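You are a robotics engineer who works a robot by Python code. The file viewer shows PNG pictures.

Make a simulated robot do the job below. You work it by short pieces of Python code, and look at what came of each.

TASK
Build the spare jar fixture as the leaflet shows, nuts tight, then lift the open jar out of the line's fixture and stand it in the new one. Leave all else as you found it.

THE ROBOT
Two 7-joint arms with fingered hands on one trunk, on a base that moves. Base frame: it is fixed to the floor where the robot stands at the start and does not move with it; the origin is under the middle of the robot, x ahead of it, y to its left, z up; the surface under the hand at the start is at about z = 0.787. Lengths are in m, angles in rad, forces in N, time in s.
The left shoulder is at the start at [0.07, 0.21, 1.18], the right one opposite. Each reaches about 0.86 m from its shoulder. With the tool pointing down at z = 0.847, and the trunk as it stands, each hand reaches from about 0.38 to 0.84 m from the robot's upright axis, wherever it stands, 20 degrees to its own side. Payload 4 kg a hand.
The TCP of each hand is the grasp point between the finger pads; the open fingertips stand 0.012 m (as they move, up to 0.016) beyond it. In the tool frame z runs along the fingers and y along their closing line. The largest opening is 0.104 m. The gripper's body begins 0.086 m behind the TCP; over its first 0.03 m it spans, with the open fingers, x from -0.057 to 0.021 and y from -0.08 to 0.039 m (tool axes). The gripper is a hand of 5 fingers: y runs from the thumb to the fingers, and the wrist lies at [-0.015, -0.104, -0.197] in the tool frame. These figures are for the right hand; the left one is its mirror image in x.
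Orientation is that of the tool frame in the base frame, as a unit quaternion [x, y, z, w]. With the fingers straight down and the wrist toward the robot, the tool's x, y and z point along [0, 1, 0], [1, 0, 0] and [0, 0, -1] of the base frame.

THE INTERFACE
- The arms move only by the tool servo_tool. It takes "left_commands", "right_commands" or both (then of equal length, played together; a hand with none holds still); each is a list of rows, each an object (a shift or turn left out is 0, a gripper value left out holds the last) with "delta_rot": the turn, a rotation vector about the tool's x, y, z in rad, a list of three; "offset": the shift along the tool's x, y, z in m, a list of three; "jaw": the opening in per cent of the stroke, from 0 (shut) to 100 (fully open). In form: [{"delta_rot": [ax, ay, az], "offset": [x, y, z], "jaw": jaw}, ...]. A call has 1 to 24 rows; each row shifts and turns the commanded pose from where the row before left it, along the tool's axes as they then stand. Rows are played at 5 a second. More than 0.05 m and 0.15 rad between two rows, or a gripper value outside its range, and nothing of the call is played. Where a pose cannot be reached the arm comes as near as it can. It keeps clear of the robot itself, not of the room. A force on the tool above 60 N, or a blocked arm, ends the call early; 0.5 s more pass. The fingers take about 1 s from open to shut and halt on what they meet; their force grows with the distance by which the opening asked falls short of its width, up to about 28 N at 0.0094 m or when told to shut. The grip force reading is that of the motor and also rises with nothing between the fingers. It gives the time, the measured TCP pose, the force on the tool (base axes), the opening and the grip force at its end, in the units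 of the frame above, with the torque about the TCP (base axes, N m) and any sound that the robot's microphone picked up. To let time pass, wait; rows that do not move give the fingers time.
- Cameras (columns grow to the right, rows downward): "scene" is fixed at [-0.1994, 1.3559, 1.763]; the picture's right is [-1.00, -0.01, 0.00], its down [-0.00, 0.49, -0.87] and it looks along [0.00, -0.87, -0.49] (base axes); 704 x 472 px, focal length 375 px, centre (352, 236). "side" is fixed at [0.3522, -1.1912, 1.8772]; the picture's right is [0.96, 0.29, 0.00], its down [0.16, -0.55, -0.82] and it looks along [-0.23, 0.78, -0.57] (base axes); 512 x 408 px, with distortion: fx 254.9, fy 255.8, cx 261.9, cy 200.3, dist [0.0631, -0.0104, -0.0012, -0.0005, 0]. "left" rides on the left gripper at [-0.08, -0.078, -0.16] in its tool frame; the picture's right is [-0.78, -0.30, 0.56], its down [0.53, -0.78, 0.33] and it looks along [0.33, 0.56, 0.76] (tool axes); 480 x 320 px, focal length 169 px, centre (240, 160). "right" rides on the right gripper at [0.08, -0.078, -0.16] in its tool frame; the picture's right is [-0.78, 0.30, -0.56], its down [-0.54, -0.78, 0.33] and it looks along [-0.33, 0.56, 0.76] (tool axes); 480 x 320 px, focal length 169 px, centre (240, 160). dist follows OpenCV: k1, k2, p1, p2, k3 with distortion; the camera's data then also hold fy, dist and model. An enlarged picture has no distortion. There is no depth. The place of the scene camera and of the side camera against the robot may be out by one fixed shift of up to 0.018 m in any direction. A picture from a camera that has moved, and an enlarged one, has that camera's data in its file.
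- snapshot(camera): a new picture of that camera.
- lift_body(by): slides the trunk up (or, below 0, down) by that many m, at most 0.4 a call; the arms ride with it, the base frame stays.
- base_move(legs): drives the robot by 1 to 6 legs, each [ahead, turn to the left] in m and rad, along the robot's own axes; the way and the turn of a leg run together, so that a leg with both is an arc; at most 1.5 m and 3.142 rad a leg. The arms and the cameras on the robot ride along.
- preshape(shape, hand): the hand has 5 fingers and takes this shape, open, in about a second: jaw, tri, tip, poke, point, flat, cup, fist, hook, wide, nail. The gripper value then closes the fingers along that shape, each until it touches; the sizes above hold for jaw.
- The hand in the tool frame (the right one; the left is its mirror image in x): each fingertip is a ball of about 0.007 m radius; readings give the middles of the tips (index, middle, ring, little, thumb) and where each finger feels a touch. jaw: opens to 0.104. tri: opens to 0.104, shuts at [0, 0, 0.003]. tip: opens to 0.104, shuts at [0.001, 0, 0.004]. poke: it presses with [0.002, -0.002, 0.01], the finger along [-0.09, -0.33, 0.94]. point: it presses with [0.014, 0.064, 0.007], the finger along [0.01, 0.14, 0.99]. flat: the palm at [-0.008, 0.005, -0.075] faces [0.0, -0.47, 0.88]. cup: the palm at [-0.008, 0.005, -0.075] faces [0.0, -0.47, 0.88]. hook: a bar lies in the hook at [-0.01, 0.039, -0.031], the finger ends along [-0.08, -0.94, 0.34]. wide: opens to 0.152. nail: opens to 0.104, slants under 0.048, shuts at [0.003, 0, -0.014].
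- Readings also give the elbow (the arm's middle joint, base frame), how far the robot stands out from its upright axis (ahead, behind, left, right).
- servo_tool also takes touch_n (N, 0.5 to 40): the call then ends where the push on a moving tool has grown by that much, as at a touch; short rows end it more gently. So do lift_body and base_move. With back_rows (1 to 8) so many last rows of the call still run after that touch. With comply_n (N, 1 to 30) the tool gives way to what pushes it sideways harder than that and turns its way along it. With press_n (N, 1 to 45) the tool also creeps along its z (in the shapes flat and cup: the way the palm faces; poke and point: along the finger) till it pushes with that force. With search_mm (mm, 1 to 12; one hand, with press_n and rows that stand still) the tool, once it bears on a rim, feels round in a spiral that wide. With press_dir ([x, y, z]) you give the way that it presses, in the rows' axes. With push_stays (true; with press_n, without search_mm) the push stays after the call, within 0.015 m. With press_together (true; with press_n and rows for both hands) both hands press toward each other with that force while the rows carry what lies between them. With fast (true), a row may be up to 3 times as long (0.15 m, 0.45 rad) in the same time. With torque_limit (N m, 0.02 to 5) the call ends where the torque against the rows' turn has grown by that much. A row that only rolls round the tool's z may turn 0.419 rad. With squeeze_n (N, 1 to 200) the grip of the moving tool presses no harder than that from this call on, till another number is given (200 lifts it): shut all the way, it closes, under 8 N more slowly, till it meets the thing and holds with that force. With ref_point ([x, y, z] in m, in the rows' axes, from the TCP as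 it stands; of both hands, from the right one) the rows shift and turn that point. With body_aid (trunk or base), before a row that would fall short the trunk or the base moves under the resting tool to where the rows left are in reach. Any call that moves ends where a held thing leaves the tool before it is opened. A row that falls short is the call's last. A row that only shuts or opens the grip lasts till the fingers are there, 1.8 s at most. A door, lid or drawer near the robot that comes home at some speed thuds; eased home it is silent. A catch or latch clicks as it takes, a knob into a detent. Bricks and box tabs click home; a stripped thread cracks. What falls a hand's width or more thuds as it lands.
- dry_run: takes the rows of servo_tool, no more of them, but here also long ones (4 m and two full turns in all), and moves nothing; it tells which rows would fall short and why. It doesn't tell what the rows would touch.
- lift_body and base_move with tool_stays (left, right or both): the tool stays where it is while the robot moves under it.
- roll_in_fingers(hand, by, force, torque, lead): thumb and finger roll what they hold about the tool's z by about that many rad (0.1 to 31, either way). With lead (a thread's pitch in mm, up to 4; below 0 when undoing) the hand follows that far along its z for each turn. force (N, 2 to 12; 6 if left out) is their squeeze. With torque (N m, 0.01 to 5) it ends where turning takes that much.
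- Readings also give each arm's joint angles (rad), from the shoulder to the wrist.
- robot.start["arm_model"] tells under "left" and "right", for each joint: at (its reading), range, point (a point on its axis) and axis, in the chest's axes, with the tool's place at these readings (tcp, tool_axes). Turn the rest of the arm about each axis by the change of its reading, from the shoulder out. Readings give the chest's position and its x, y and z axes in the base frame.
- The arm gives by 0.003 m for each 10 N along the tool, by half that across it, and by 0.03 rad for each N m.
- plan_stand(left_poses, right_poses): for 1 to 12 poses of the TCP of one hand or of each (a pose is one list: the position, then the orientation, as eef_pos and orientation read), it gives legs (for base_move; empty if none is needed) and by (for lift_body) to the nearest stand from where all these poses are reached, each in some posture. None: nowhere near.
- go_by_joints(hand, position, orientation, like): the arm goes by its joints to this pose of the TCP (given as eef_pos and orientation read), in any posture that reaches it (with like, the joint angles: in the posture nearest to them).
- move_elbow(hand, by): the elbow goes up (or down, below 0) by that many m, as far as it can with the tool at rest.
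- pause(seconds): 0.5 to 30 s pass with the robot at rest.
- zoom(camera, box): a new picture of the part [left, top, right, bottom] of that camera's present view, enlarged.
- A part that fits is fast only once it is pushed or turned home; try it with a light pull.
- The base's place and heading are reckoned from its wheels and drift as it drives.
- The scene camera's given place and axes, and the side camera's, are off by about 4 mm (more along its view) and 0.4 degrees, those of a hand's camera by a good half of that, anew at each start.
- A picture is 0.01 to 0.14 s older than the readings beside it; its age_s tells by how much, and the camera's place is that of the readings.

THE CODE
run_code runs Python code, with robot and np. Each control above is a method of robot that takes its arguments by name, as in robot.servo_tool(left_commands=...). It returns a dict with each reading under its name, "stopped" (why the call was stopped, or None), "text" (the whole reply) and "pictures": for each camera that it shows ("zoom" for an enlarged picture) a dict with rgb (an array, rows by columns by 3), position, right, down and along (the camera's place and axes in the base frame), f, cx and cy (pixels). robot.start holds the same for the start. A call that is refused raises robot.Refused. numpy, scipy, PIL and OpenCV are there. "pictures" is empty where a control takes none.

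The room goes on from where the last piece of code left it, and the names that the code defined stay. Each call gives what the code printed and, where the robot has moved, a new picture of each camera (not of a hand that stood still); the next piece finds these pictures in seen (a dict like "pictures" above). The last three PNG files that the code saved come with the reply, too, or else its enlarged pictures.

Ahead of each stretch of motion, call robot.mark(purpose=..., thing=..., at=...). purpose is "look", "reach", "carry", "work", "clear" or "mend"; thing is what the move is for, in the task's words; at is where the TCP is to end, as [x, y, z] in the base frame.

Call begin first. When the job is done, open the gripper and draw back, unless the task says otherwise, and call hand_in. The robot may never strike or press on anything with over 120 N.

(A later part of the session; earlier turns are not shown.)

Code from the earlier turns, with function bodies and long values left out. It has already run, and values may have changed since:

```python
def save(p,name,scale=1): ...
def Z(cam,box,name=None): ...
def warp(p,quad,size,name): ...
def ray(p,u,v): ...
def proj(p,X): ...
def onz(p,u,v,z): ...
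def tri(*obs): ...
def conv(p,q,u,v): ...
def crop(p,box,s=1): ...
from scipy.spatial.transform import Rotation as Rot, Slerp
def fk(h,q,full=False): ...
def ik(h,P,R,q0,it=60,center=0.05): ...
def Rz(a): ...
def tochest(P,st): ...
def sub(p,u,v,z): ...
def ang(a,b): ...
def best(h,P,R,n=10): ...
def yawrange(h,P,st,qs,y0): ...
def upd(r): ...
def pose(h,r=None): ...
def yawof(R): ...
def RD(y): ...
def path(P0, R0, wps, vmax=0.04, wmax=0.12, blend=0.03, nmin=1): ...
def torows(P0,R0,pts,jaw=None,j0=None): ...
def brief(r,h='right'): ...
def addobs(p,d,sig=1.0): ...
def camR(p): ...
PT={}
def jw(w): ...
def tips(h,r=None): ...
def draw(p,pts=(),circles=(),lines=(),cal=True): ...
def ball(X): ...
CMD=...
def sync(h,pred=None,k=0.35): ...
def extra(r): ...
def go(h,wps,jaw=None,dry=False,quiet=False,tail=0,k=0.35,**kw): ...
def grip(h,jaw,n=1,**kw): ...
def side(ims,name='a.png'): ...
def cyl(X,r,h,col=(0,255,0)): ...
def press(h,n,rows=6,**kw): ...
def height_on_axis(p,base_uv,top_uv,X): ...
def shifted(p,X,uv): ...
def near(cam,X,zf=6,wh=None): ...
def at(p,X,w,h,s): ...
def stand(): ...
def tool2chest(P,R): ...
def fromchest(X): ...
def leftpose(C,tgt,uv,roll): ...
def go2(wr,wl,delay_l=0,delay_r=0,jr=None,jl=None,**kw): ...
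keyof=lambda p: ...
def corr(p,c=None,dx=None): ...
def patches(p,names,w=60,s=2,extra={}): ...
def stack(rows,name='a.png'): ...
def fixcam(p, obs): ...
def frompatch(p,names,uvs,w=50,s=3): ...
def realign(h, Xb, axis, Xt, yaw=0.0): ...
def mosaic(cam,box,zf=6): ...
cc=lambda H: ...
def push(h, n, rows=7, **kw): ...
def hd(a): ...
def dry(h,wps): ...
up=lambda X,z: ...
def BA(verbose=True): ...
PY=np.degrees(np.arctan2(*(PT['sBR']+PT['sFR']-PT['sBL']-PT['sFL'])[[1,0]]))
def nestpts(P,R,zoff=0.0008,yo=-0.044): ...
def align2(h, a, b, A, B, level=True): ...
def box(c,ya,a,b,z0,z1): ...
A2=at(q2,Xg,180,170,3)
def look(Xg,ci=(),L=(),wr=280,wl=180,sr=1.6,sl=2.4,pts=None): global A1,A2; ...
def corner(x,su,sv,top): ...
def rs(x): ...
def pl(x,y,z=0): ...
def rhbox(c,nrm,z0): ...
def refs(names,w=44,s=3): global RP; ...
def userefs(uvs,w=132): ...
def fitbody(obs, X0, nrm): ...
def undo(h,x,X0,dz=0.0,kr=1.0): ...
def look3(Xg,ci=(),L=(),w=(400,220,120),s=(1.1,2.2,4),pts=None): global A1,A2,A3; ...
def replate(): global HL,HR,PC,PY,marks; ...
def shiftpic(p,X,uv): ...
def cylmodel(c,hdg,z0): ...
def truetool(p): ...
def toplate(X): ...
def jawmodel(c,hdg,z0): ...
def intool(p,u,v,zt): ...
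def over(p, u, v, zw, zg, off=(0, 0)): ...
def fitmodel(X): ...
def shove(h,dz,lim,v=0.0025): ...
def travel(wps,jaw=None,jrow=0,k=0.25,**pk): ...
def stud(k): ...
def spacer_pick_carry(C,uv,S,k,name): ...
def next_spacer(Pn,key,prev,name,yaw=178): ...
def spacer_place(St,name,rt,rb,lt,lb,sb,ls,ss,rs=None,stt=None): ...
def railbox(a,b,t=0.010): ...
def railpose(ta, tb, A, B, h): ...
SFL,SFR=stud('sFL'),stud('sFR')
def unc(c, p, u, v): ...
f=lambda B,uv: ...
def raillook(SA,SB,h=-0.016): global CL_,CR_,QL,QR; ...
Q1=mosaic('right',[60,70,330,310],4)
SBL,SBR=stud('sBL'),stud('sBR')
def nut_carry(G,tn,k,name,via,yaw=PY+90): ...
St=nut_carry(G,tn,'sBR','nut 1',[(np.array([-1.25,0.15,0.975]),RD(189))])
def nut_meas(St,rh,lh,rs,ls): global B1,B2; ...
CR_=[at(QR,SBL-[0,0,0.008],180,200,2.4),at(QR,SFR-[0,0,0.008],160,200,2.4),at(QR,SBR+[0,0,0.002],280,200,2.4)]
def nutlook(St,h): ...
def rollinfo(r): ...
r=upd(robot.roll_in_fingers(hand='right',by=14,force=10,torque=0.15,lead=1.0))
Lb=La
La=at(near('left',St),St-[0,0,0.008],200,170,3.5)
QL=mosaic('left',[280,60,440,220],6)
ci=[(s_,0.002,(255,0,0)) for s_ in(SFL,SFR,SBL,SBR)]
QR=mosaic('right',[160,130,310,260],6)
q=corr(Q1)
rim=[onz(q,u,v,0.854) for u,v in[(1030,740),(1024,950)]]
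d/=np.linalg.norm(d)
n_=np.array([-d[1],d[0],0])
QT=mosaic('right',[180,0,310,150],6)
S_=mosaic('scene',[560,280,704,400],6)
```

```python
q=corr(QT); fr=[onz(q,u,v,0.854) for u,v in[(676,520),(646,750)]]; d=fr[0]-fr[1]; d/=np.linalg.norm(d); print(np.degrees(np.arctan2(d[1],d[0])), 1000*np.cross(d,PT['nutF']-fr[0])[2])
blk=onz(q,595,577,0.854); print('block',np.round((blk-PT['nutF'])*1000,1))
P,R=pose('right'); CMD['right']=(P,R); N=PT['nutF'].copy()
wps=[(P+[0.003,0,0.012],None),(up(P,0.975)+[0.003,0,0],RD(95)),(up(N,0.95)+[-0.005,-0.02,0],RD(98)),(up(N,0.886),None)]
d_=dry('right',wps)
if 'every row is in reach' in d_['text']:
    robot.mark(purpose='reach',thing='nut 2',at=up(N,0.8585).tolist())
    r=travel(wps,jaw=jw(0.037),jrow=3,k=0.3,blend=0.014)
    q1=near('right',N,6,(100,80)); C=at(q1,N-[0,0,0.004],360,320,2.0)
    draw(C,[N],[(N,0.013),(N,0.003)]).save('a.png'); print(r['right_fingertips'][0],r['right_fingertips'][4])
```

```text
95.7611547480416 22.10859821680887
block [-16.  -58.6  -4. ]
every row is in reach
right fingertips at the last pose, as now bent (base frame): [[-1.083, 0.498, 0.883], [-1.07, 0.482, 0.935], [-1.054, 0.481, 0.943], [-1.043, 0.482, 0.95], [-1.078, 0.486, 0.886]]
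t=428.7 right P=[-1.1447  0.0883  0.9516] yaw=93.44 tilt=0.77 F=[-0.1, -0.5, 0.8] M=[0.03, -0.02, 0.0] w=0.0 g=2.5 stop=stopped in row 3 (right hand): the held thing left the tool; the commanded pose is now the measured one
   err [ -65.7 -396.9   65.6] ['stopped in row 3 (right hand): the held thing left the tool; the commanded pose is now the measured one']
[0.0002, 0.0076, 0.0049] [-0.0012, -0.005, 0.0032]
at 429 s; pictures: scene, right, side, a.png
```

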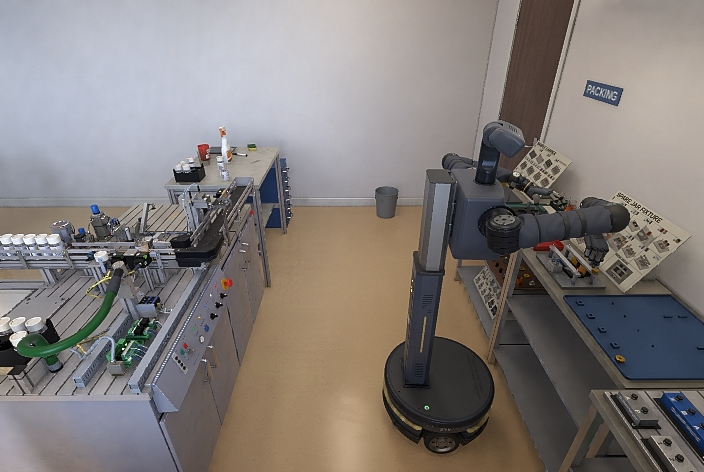

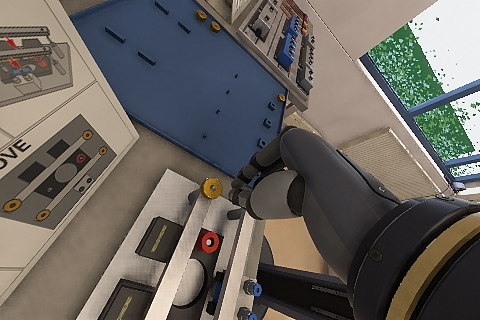

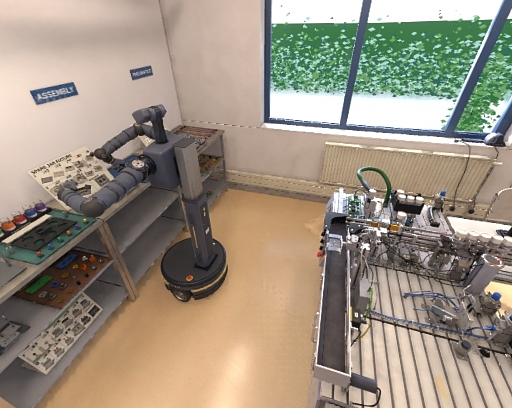

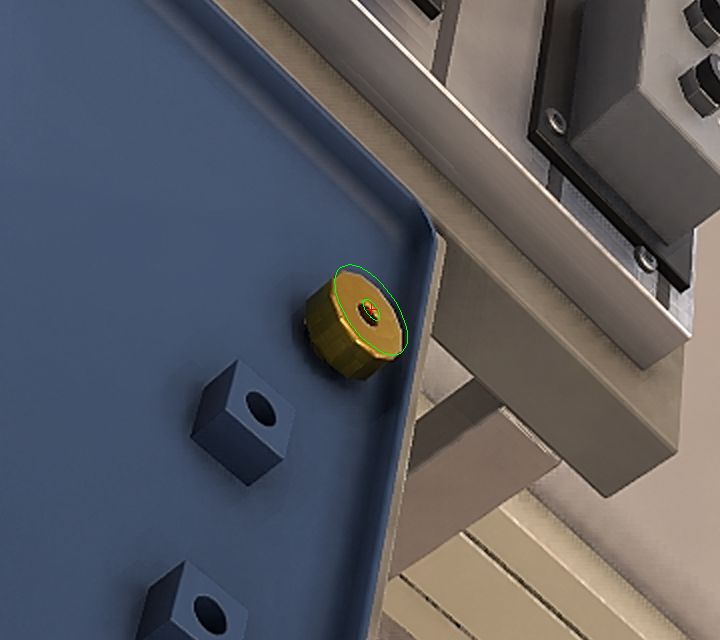

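```python
P,R=pose('right'); CMD['right']=(P,R)
wps=[(up(P,0.972)+[0.005,0.03,0],RD(95)),(up(N,0.95)+[-0.005,-0.02,0],RD(98)),(up(N,0.886),None)]
r=travel(wps,jaw=jw(0.037),jrow=0,k=0.3,blend=0.014)
def nutview(N):
    q1=near('right',N,6,(100,80)); C=at(q1,N-[0,0,0.004],360,320,2.0)
    draw(C,[N],[(N,0.013),(N,0.003)]).save('a.png'); return C
C=nutview(N); print(r['right_fingertips'][0],r['right_fingertips'][4])
```

```text
t=431.8 right P=[-1.0755  0.488   0.8838] yaw=97.68 tilt=0.26 F=[-0.5, 0.2, 0.6] M=[-0.02, 0.01, -0.01] w=0.0364 g=0.0 stop=None
   err [ 3.5  2.8 -2.2] []
[-0.0004, 0.0258, 0.0042] [0.0002, -0.0273, 0.003]
at 432 s; pictures: scene, right, side, a.png
```

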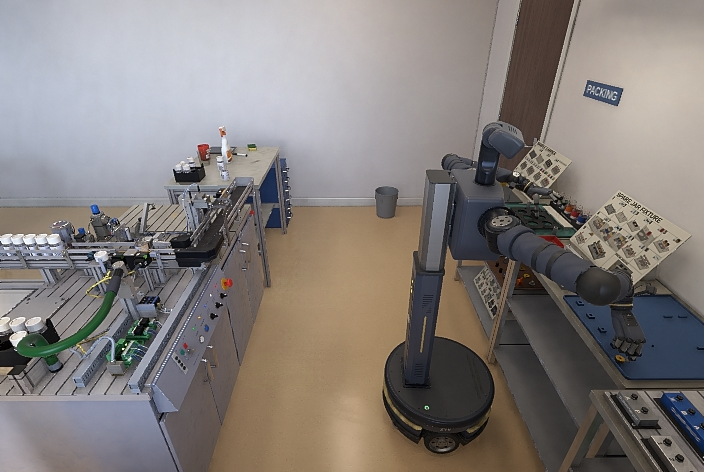

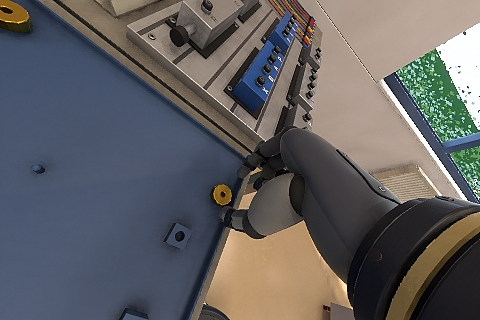

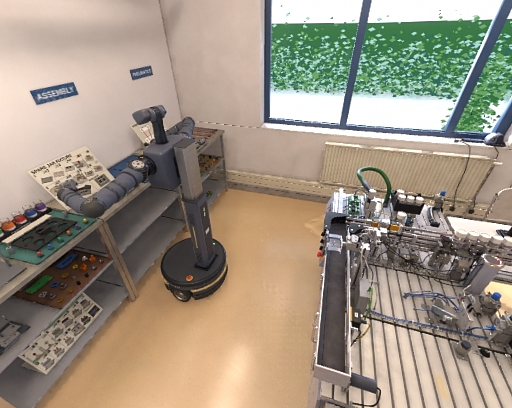

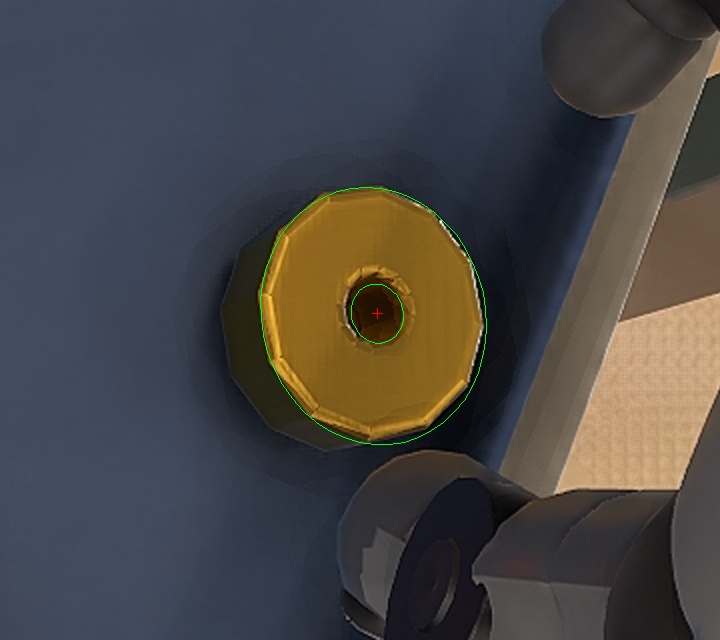

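```python
def nut_pick(C,uv,V,zg,pref):
    zt_=pose('right')[0][2]-0.8578
    c0=intool(C,*uv,zt_); vs=np.array([intool(C,u,v,zt_) for u,v in V])-c0
    an=np.arctan2(vs[:,1],vs[:,0]); a=np.degrees(np.angle(np.exp(12j*an).mean())/12); print('vertex',round(a,1),np.round(c0*1000,1))
    P,R=CMD['right']; y0=np.degrees(np.arctan2(R[1,1],R[0,1]))%360
    ys=[y0-(a+15+30*k) for k in range(-3,3)]; yaw=min(ys,key=lambda y:abs(y-pref)); print('yaw',yaw)
    X=P+R@c0; Rg=RD(yaw); G=up(X-Rg@np.array([0.0,-0.0004,0]),zg)
    r=go('right',[(up(G,zg+0.0175),Rg),(G,None)],vmax=0.009,wmax=0.08,k=0.0,blend=0.003)
    r=grip('right',0,squeeze_n=8)
    q1=near('right',X,6,(100,80)); C=at(q1,up(X,0.854),360,320,2.0); save(C,'a.png'); return G,C
G,C=nut_pick(C,(376,310),[(328,192),(384,187),(438,213),(474,265),(483,330),(470,383),(428,428),(370,442),(312,417),(271,363),(260,296),(281,231)],0.860,98)
```

```text
vertex 9.7 [ 3.  -1.7 26. ]
yaw 103.02980844000719
t=433.3 right P=[-1.0789  0.4848  0.86  ] yaw=103.10 tilt=0.51 F=[-0.2, -0.3, 0.5] M=[-0.01, -0.04, 0.0] w=0.0364 g=0.2 stop=None
   err mm [-0.6 -1.4  0. ] rot [0.18 0.48 0.07] []
t=434.8 right P=[-1.0787  0.485   0.8601] yaw=103.10 tilt=0.51 F=[-0.6, 0.5, 0.5] M=[0.0, 0.0, 0.0] w=0.0222 g=8.1 stop=None
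    [0.0009, 0.0179, 0.004] [-0.0003, -0.0174, 0.003] ['left_mean force: [0.04, -0.12, 0.21]', 'right_mean force: [0.25, 0.12, 0.07]', 'right_touch: [[0.0001, 0.0144, 0.0034], -, -, -, [-0.0001, -0.0108, 0.0036]]']
at 435 s; pictures: scene, right, side, a.png
```

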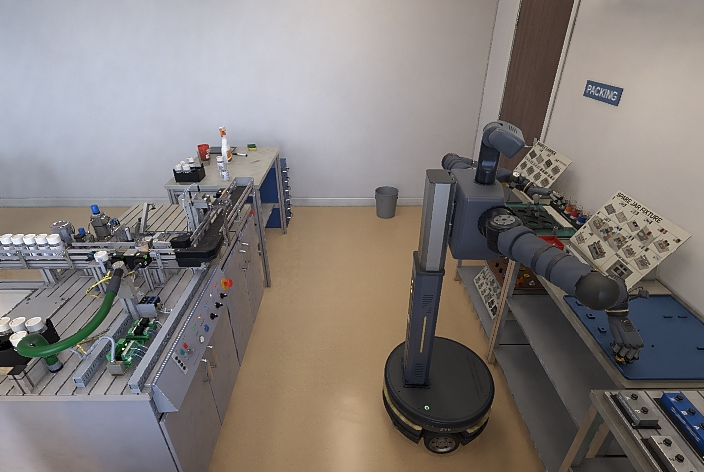

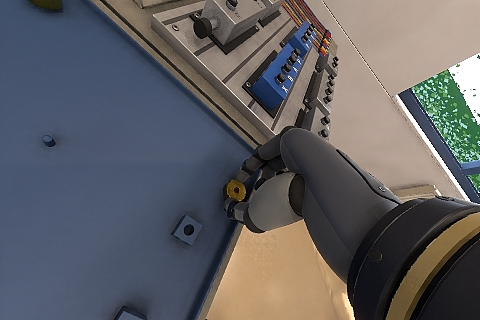

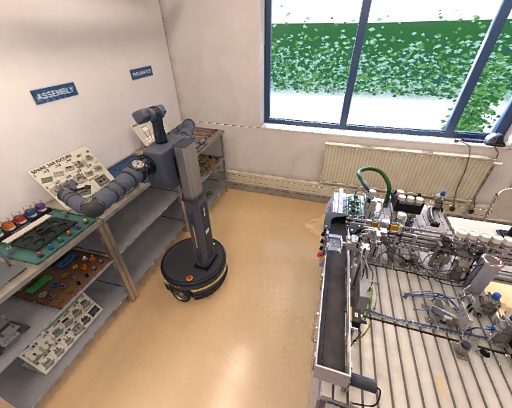

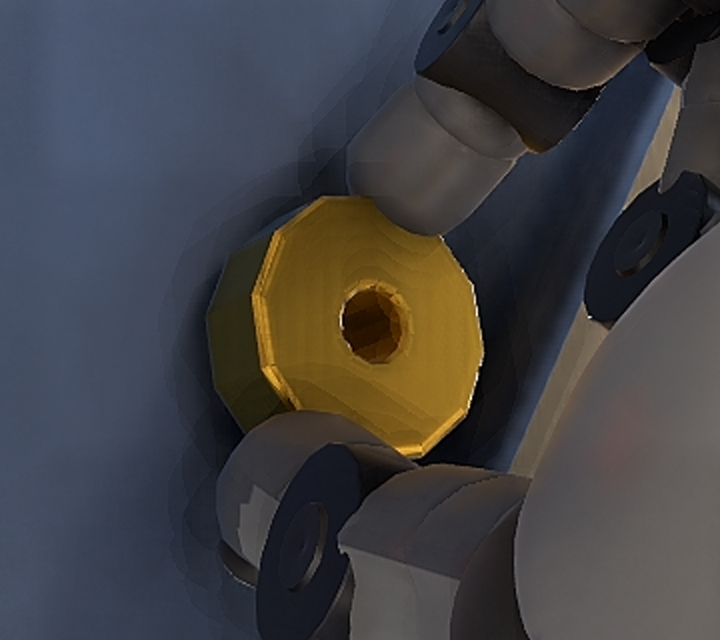

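```python
tn=intool(C,375,323,0.002); print(np.round(tn*1000,1))
def nut_carry(G,tn,k,name,via,yaw=PY+90):
    global QR,CR_,A2
    St=stud(k); Rw=RD(yaw); T=up(St-Rw@tn,St[2]+0.004+0.014+tn[2])
    robot.mark(purpose='carry',thing=name,at=up(T,0.928).tolist())
    r=go('right',[(up(G,0.94),None)]+via+[(up(T,0.975),Rw),(T,None)],blend=0.018,k=0.0)
    nut_views(St); return St
def nut_views(St):
    global QR,CR_,A2,REF
    QR=mosaic('right',[0,20,330,320],6); A2=at(near('left',St),St+[0,0,0.002],260,220,2.3)
    ci=[(s_,0.002,(255,0,0)) for s_ in(SFL,SFR,SBL,SBR)]+[(s_-[0,0,0.016],0.003,(255,255,0)) for s_ in(SFL,SFR,SBL,SBR)]
    REF=[s_ for s_ in(SFL,SFR,SBL,SBR) if np.linalg.norm(s_-St)>0.01 and (lambda uv:60<uv[0]<QR['rgb'].shape[1]-60 and 60<uv[1]<QR['rgb'].shape[0]-60)(proj(corr(QR),s_))]
    CR_=[at(QR,St+[0,0,0.004],280,220,2.3)]+[at(QR,s_-[0,0,0.004],130,160,2.3) for s_ in REF]
    side([draw(c,[],ci) for c in CR_],'a.png'); print([toplate(s_)[:2].round() for s_ in REF],np.cumsum([c['rgb'].shape[1] for c in CR_]))
    draw(A2,[],ci).save('b.png')
St=nut_carry(G,tn,'sFR','nut 2',[(np.array([-1.085,0.30,0.975]),RD(145))])
```

```text
[-0.8  1.1  2. ]
t=438.7 right P=[-1.0893  0.0894  0.9444] yaw=185.84 tilt=0.16 F=[0.2, -0.4, -0.9] M=[0.02, 0.0, 0.01] w=0.0217 g=7.7 stop=None
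   err mm [ 2.  -4.7 -1.1] rot [-0.01  0.16  0.05] ['right_touch: [[0.0002, 0.0136, 0.0051], -, -, -, [-0.0003, -0.0114, 0.0028]]']
[array([-98., -35.]), array([-98.,  35.]), array([98., 35.])] [ 644  943 1242 1541]
at 439 s; pictures: scene, right, side, a.png, b.png
```

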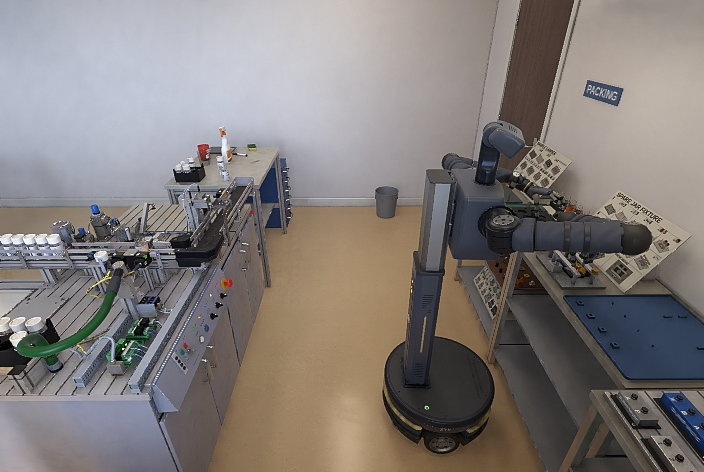

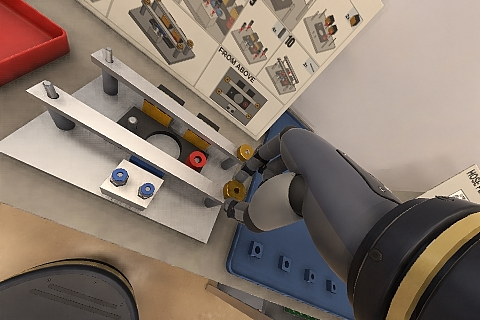

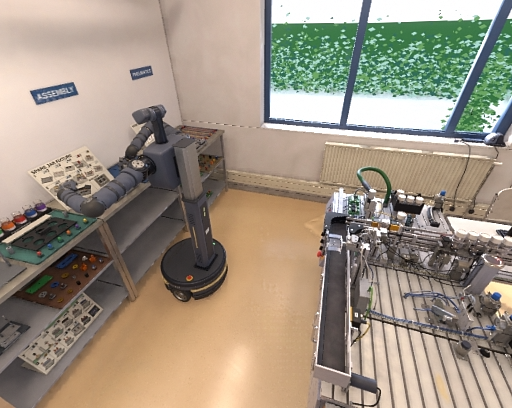

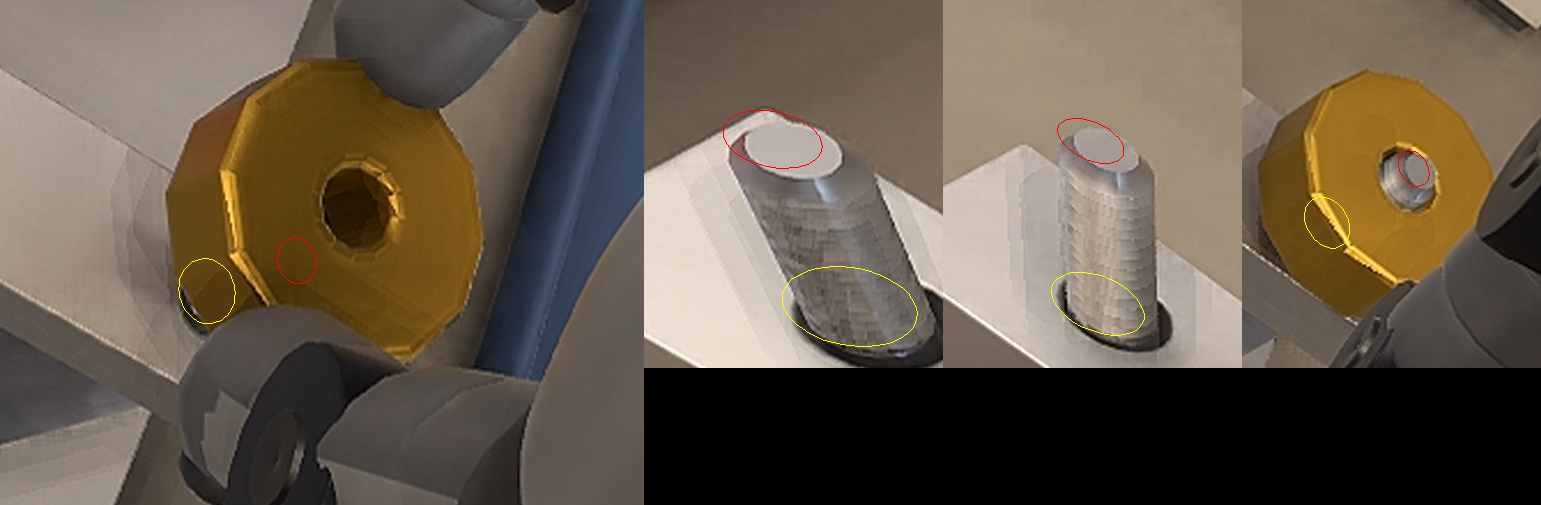

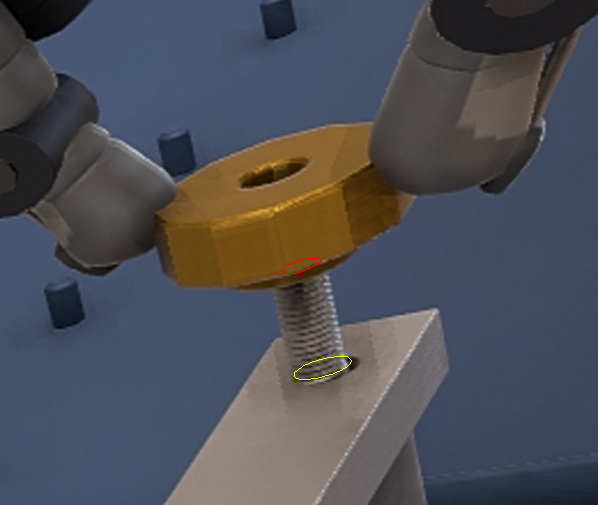

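```python
def nut_meas(St,rh,refuv,lh,ls):
    fixcam(QR,[(s_,*unc(c,QR,*uv)) for s_,c,uv in zip(REF,CR_[1:],refuv) if uv is not None])
    B2=shiftpic(A2,St-[0,0,0.016],ls)
    X,e=tri(f(CR_[0],rh),f(B2,lh)); print(toplate(X)-toplate(St),np.round(e,4))
    ci=cyl(X-[0,0,0.010],0.013,0.010)+[(X,0.0035),(X-[0,0,0.014],0.007),(St,0.002,(255,0,0)),(St-[0,0,0.016],0.003,(255,0,0))]
    side([draw(CR_[0],[],ci),draw(B2,[],ci)]); return X
X=nut_meas(St,(359,206),[(794-644,150),(1105-943,149),(1414-1242,169)],(273,171),(321,368))
```

```text
fix right [ 0.5 -0.4  0.7 -0.3 -0.4  0.2] rms 0.46
[-4.5 -0.7 16.4] [0. 0.]
at 439 s; pictures: a.png
```

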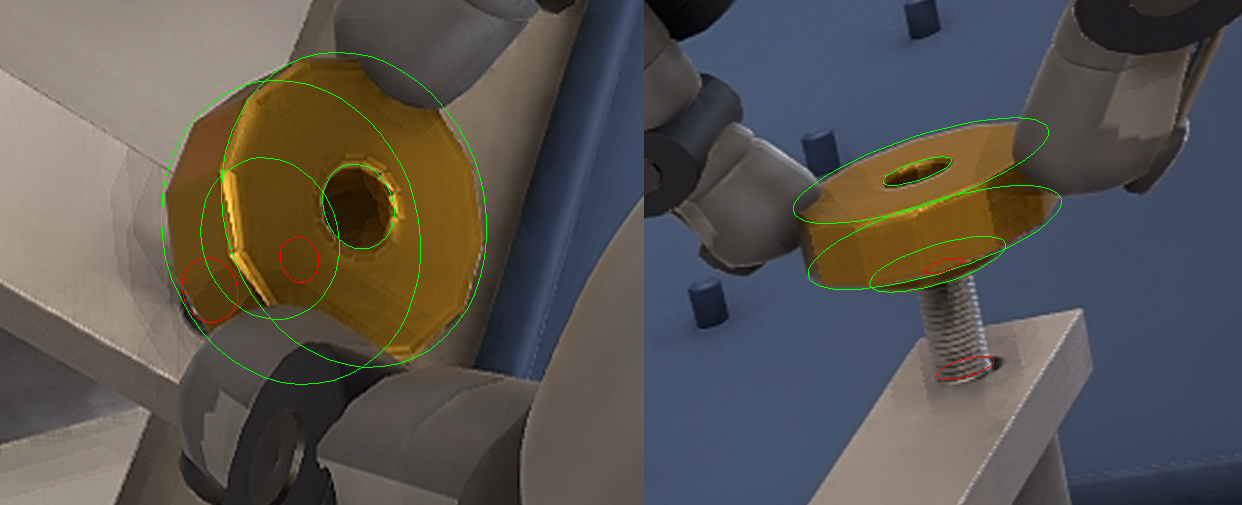

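```python
def nut_lower(St,X,name):
    Pt,Rt=truetool(QR); P,R=CMD['right']; CMD['right']=(Pt,Rot.from_rotvec(0.5*Rot.from_matrix(Rt@R.T).as_rotvec()).as_matrix()@R)
    top=Pt[2]-X[2]; print('nut top below TCP',round(top*1000,1))
    Pn,Rn=realign('right',X,[0,0,1],up(St,St[2]+0.0162)); z0=St[2]+0.014+top
    robot.mark(purpose='work',thing=name,at=up(Pn,0.923).tolist())
    r=go('right',[(Pn,Rn),(up(Pn,z0-0.0155),None)],vmax=0.003,touch_n=2.5,blend=0,k=0)
    z=pose('right')[0][2]; print('depth',z0-z); CMD['right']=(up(Pn,z),Rn)
    ci=cyl(St+[0,0,-0.0087],0.013,0.010)+[(St,0.002,(255,0,0))]
    look3(St+[0,0,-0.002],ci,[],w=(300,260,110),s=(1.6,2.0,3.5),pts=[]); return Pn,Rn
Pn,Rn=nut_lower(St,X,'nut 2')
```

```text
nut top below TCP 3.4
t=441.1 right P=[-1.09    0.0936  0.9303] yaw=185.75 tilt=0.16 F=[0.0, 1.0, 1.8] M=[-0.02, 0.02, -0.01] w=0.0216 g=8.2 stop=stopped in row 9 (right hand): the force on the tool changed by as much as was asked; the commanded pose now lies on the row's line, as far along as the tool got
   err mm [0.8 0.1 2.9] rot [ 0.    0.01 -0.14] ['right_touch: [[0.001, 0.0145, 0.0039], -, -, -, [-0.0002, -0.0111, 0.0032]]', "stopped in row 9 (right hand): the force on the tool changed by as much as was asked; the commanded pose now lies on the row's line, as far along as the tool got"]
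depth 0.012611063125698596
offsets 480 1000
at 441 s; pictures: scene, right, side, a.png
```

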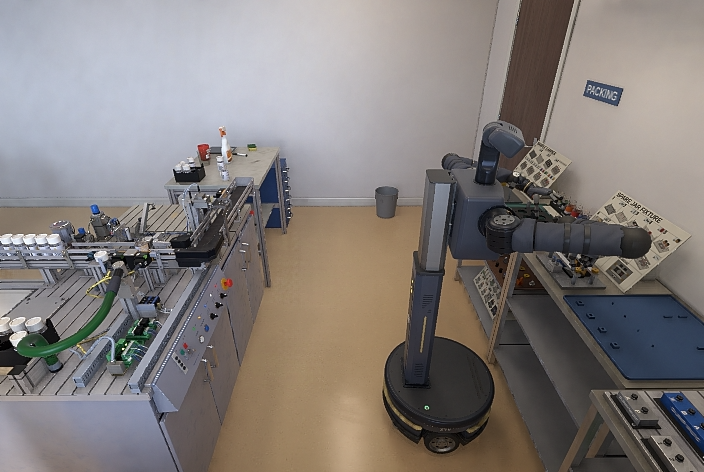

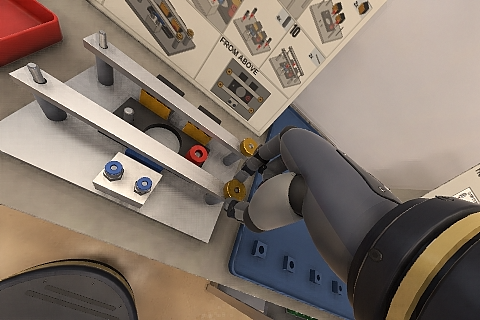

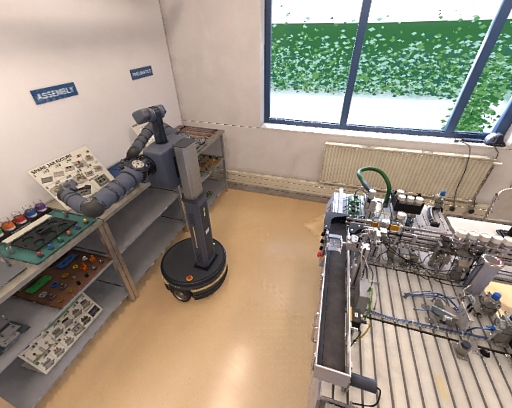

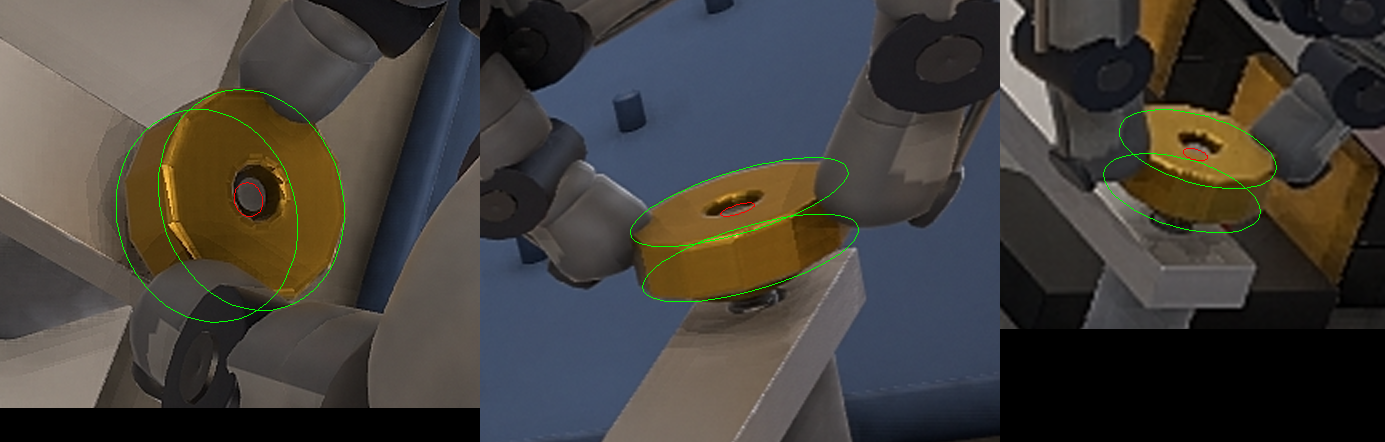

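```python
r=go('right',[(Pn*[1,1,0]+[0,0,0.9303],None)],jaw=jw(0.03),quiet=True,k=0)
r=go('right',[(up(Pn,0.9268),None)],k=0)
r=upd(robot.roll_in_fingers(hand='right',by=23,force=8,lead=1.0)); rollinfo(r); brief(r)
def seatlook(St):
    La=at(near('left',St),St-[0,0,0.008],260,220,2.6); Ra=at(near('right',St),St-[0,0,0.004],300,260,2.2)
    ci=[(St-[0,0,0.016],0.007,(255,0,0)),(St-[0,0,0.002],0.013),(St,0.002,(255,0,0))]
    side([draw(Ra,[],ci),draw(La,[],ci)]); return Ra,La
Ra,La=seatlook(St)
```

```text
t=443.1 right P=[-1.0902  0.0954  0.9268] yaw=185.75 tilt=0.16 F=[-0.5, -0.1, 0.4] M=[0.01, -0.01, 0.01] w=0.0303 g=0.1 stop=None
   err mm [0.6 1.9 0. ] rot [ 0.    0.01 -0.14] []
time: 532.5
right_eef_pos: [-1.0929, 0.0925, 0.9228]
right_ft_force: [-0.8, -1.3, 0.2]
right_mean force: [-8.81, 4.05, -0.25]
right_moment: [0.0, -0.01, -0.02]
right_gripper_width: 0.0327
right_grip_force: 0.1
right_fingertips: [[-0.0002, 0.0228, 0.0044], [-0.0078, -0.0038, -0.0473], [-0.0253, -0.0068, -0.055], [-0.036, -0.0082, -0.0622], [-0.0003, -0.0239, 0.0026]]
fingers rolled: 22.532
strokes: 31
stopped: it turns too hard, or the strokes slip, at about 0.35 N m
stopped: it turns too hard, or the strokes slip, at about 0.35 N m
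t=532.5 right P=[-1.0929  0.0925  0.9228] yaw=130.48 tilt=1.67 F=[-0.8, -1.3, 0.2] M=[0.0, -0.01, -0.02] w=0.0327 g=0.1 stop=it turns too hard, or the strokes slip, at about 0.35 N m
at 533 s; pictures: scene, right, side, a.png
```

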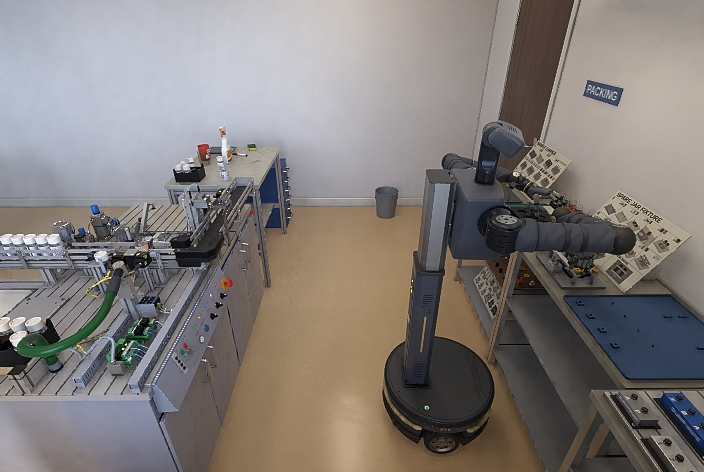

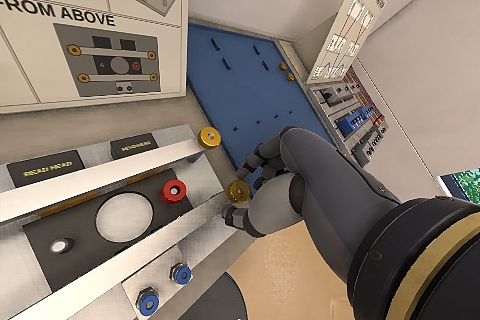

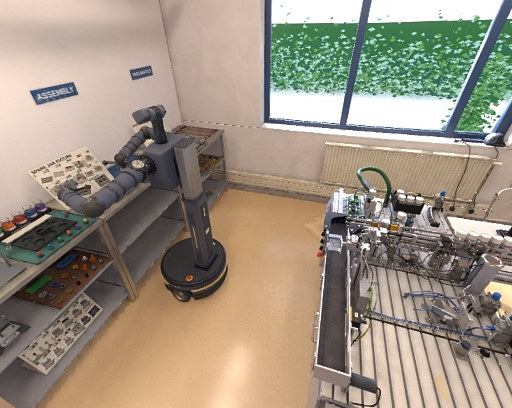

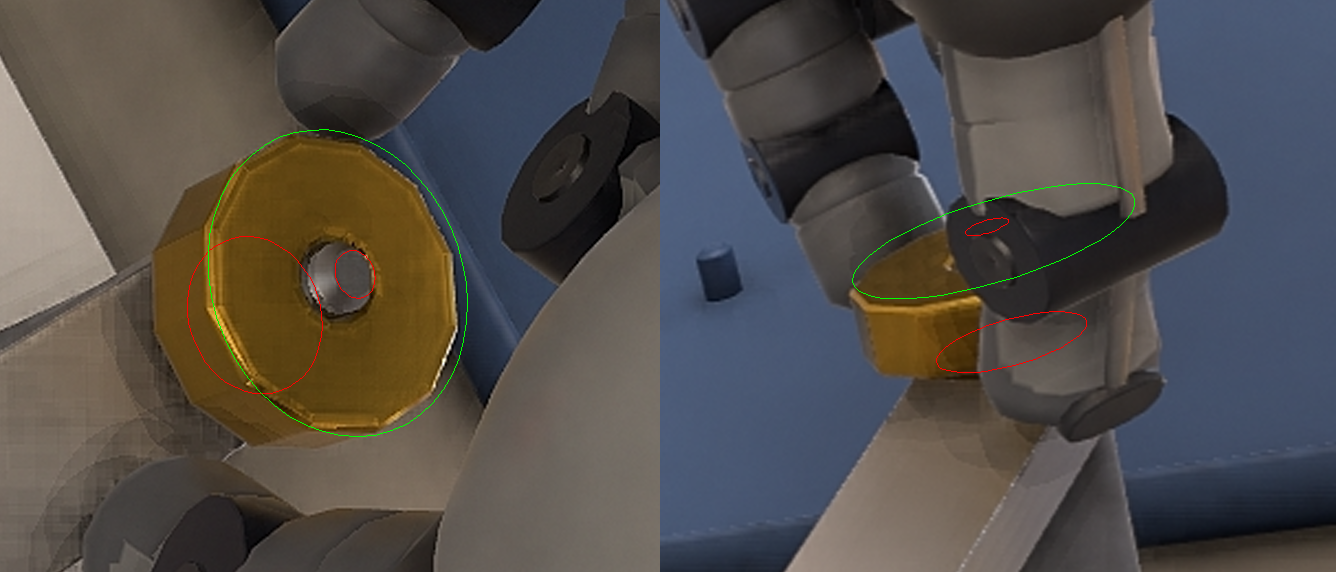

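```python
fixcam_ok=None
P,R=pose('right'); CMD['right']=(P,R); N=PT['nut4'].copy()
robot.mark(purpose='clear',thing='nut 2',at=up(P,0.965).tolist())
wps=[(up(P,0.968),None),(up(N,0.955)+[0.02,-0.03,0],RD(152)),(up(N,0.888),None)]
d_=dry('right',wps)
if 'every row is in reach' in d_['text']:
    robot.mark(purpose='reach',thing='nut 3',at=up(N,0.8585).tolist())
    r=travel(wps,jaw=jw(0.035),jrow=0,k=0.6,blend=0.016)
    C=nutview(N)
```

```text
every row is in reach
right fingertips at the last pose, as now bent (base frame): [[-1.358, 0.507, 0.883], [-1.331, 0.502, 0.934], [-1.32, 0.515, 0.942], [-1.313, 0.525, 0.949], [-1.316, 0.485, 0.884]]
t=536.1 right P=[-1.3369  0.4962  0.8865] yaw=152.01 tilt=0.11 F=[-0.3, -0.6, 0.2] M=[-0.01, 0.02, -0.02] w=0.0341 g=0.1 stop=None
   err [-0.7 -0.4 -1.5] []
at 536 s; pictures: scene, right, side, a.png
```

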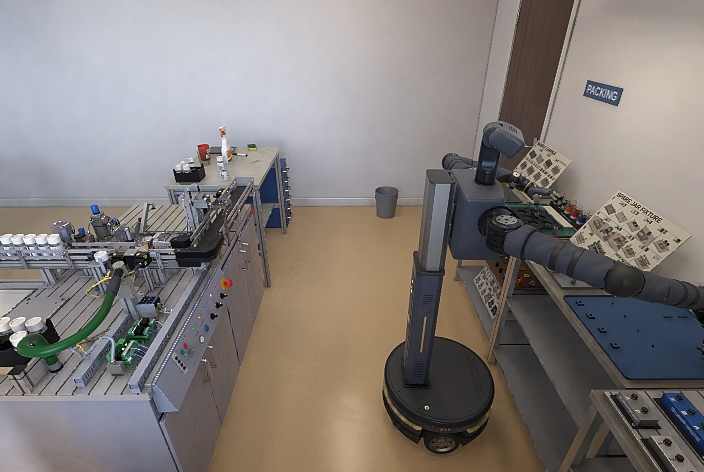

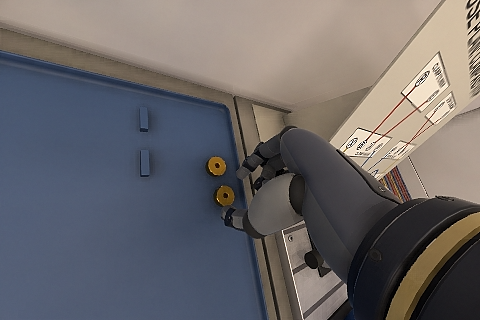

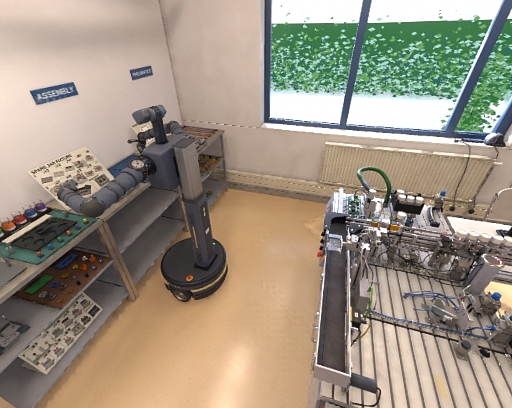

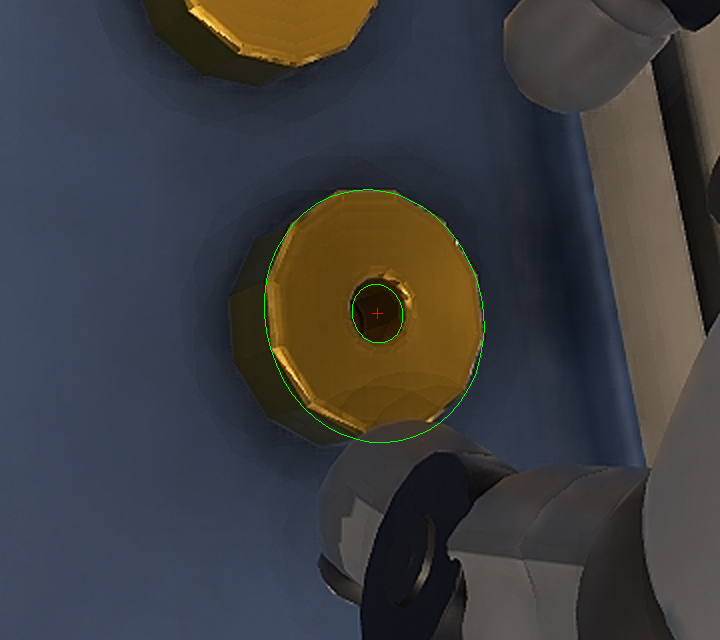

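```python
E=onz(corr(QT),319,75,0.84); print(np.round(E,3), 'beyond the rim mm',1000*(E-rim[0])@n_)
G,C=nut_pick(C,(379,311),[(339,190),(395,190),(446,221),(477,277),(482,343),(465,396),(361,434),(305,404),(270,346),(266,280),(292,222)],0.8582,152) if 1000*(E-rim[0])@n_>35 else (None,C)
```

```text
[-1.324  0.6    0.84 ] beyond the rim mm 68.9976851189048
vertex -13.9 [-2.4 -0.3 28.7]
yaw 150.9440231250422
t=537.6 right P=[-1.3371  0.4984  0.8582] yaw=151.18 tilt=0.16 F=[-0.7, -0.4, 0.1] M=[0.02, 0.02, -0.03] w=0.0341 g=0.1 stop=None
   err mm [-1.5 -0.1  0. ] rot [-0.16  0.04  0.24] []
t=538.9 right P=[-1.3376  0.4983  0.8581] yaw=151.18 tilt=0.16 F=[0.5, 1.0, 0.4] M=[0.0, 0.01, -0.05] w=0.0216 g=8.2 stop=None
    [0.0017, 0.0188, 0.0044] [0.0, -0.0177, 0.0034] ['left_mean force: [0.0, 0.06, 0.01]', 'right_mean force: [0.07, -0.21, 0.27]', 'right_touch: [[0.001, 0.0128, 0.004], -, -, -, [0.0002, -0.0121, 0.0029]]']
at 539 s; pictures: scene, right, side, a.png
```

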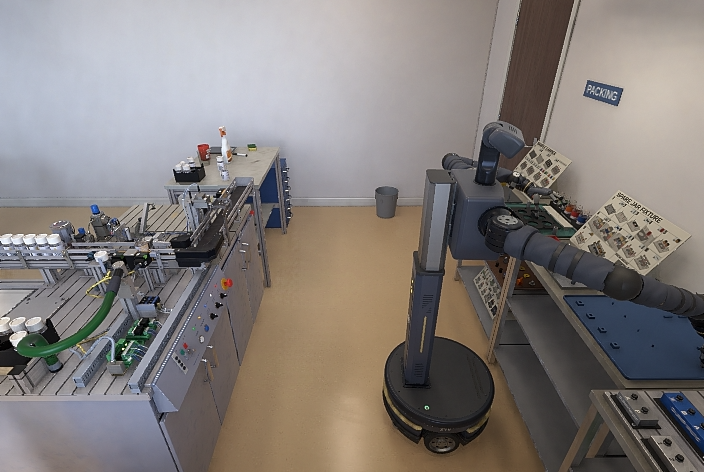

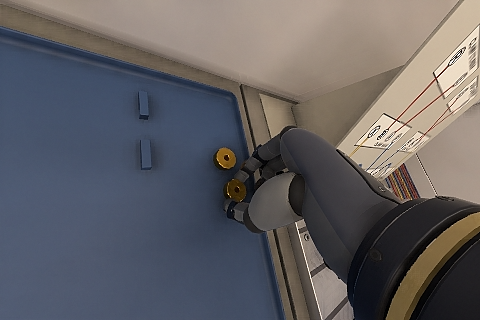

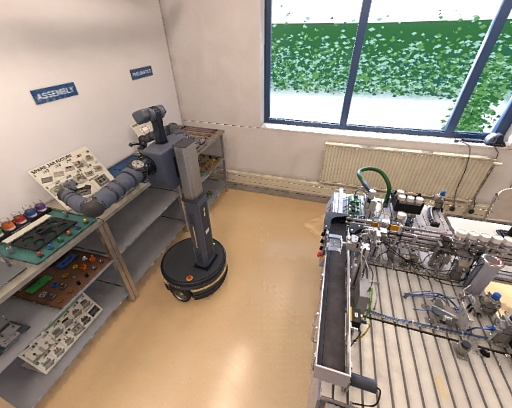

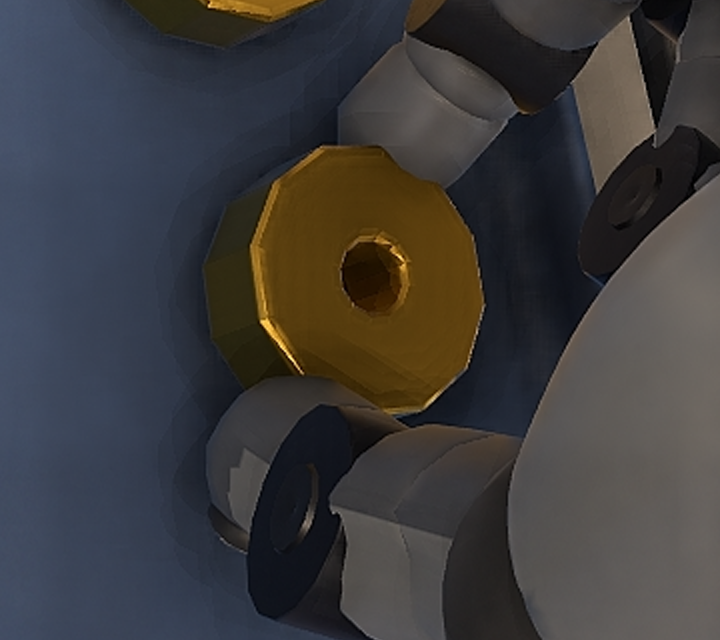

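```python
tn=intool(C,375,274,0.0005); print(np.round(tn*1000,1))
St=nut_carry(G,tn,'sBL','nut 3',[(np.array([-1.19,0.2,0.98]),RD(170))])
```

```text
[-0.5  1.1  0.5]
t=543.6 right P=[-1.1435 -0.1067  0.9435] yaw=185.84 tilt=0.32 F=[-0.4, 0.0, -1.1] M=[-0.02, -0.04, -0.02] w=0.0217 g=8.2 stop=None
   err mm [-2.4  1.1 -0.8] rot [-0.32 -0.02  0.05] ['right_touch: [[-0.0003, 0.0129, 0.0046], -, -, -, [0.0, -0.0122, 0.0036]]']
[array([-98., -35.])] [644 943]
at 544 s; pictures: scene, right, side, a.png, b.png
```

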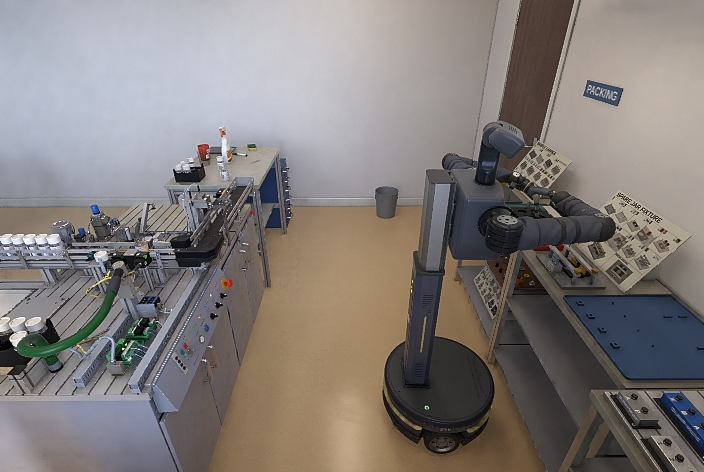

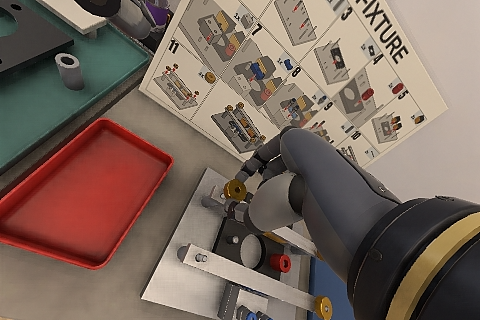

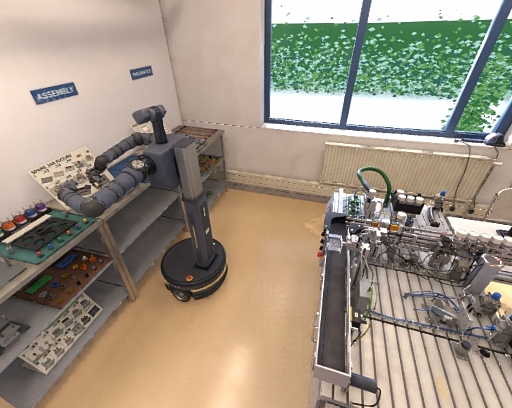

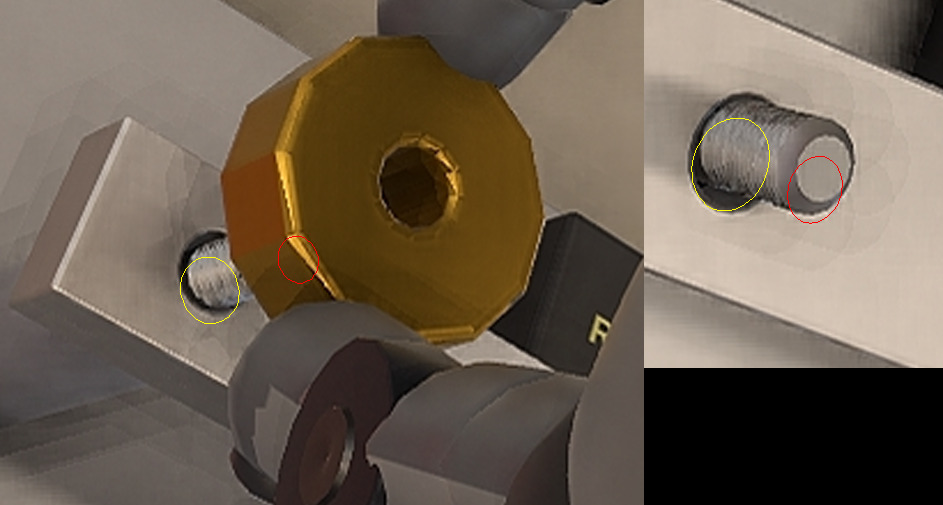

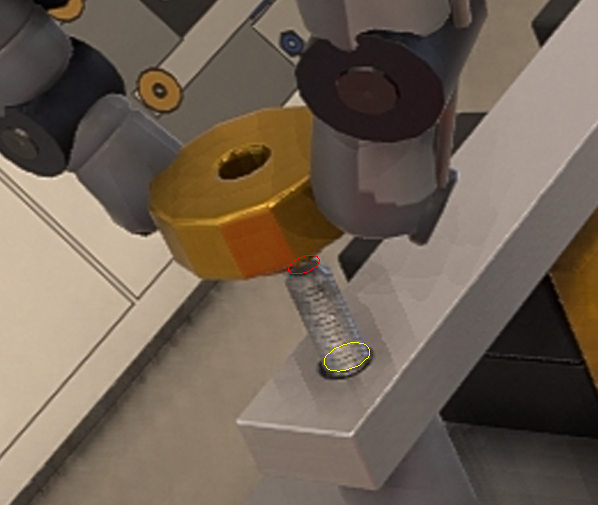

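```python
def nut_meas(St,rh,rs,refuv,lh,ls):
    ob=[(s_,*unc(c,QR,*uv)) for s_,c,uv in zip(REF,CR_[1:],refuv) if uv is not None]
    if rs is not None: ob.append((St-[0,0,0.016],*unc(CR_[0],QR,*rs)))
    fixcam(QR,ob)
    B2=shiftpic(A2,St-[0,0,0.016],ls)
    X,e=tri(f(CR_[0],rh),f(B2,lh)); print(toplate(X)-toplate(St),np.round(e,4))
    ci=cyl(X-[0,0,0.010],0.013,0.010)+[(X,0.0035),(X-[0,0,0.014],0.007),(St,0.002,(255,0,0)),(St-[0,0,0.016],0.003,(255,0,0))]
    side([draw(CR_[0],[],ci),draw(B2,[],ci)]); return X
X=nut_meas(St,(415,183),(215,272),[(179,168)],(244,161),(346,358))
```

```text
fix right [ 1.   0.4 -0.5  0.3 -1.2 -0.9] rms 0.38
[-0.5  1.3 17.8] [0.0002 0.0002]
at 544 s; pictures: a.png
```

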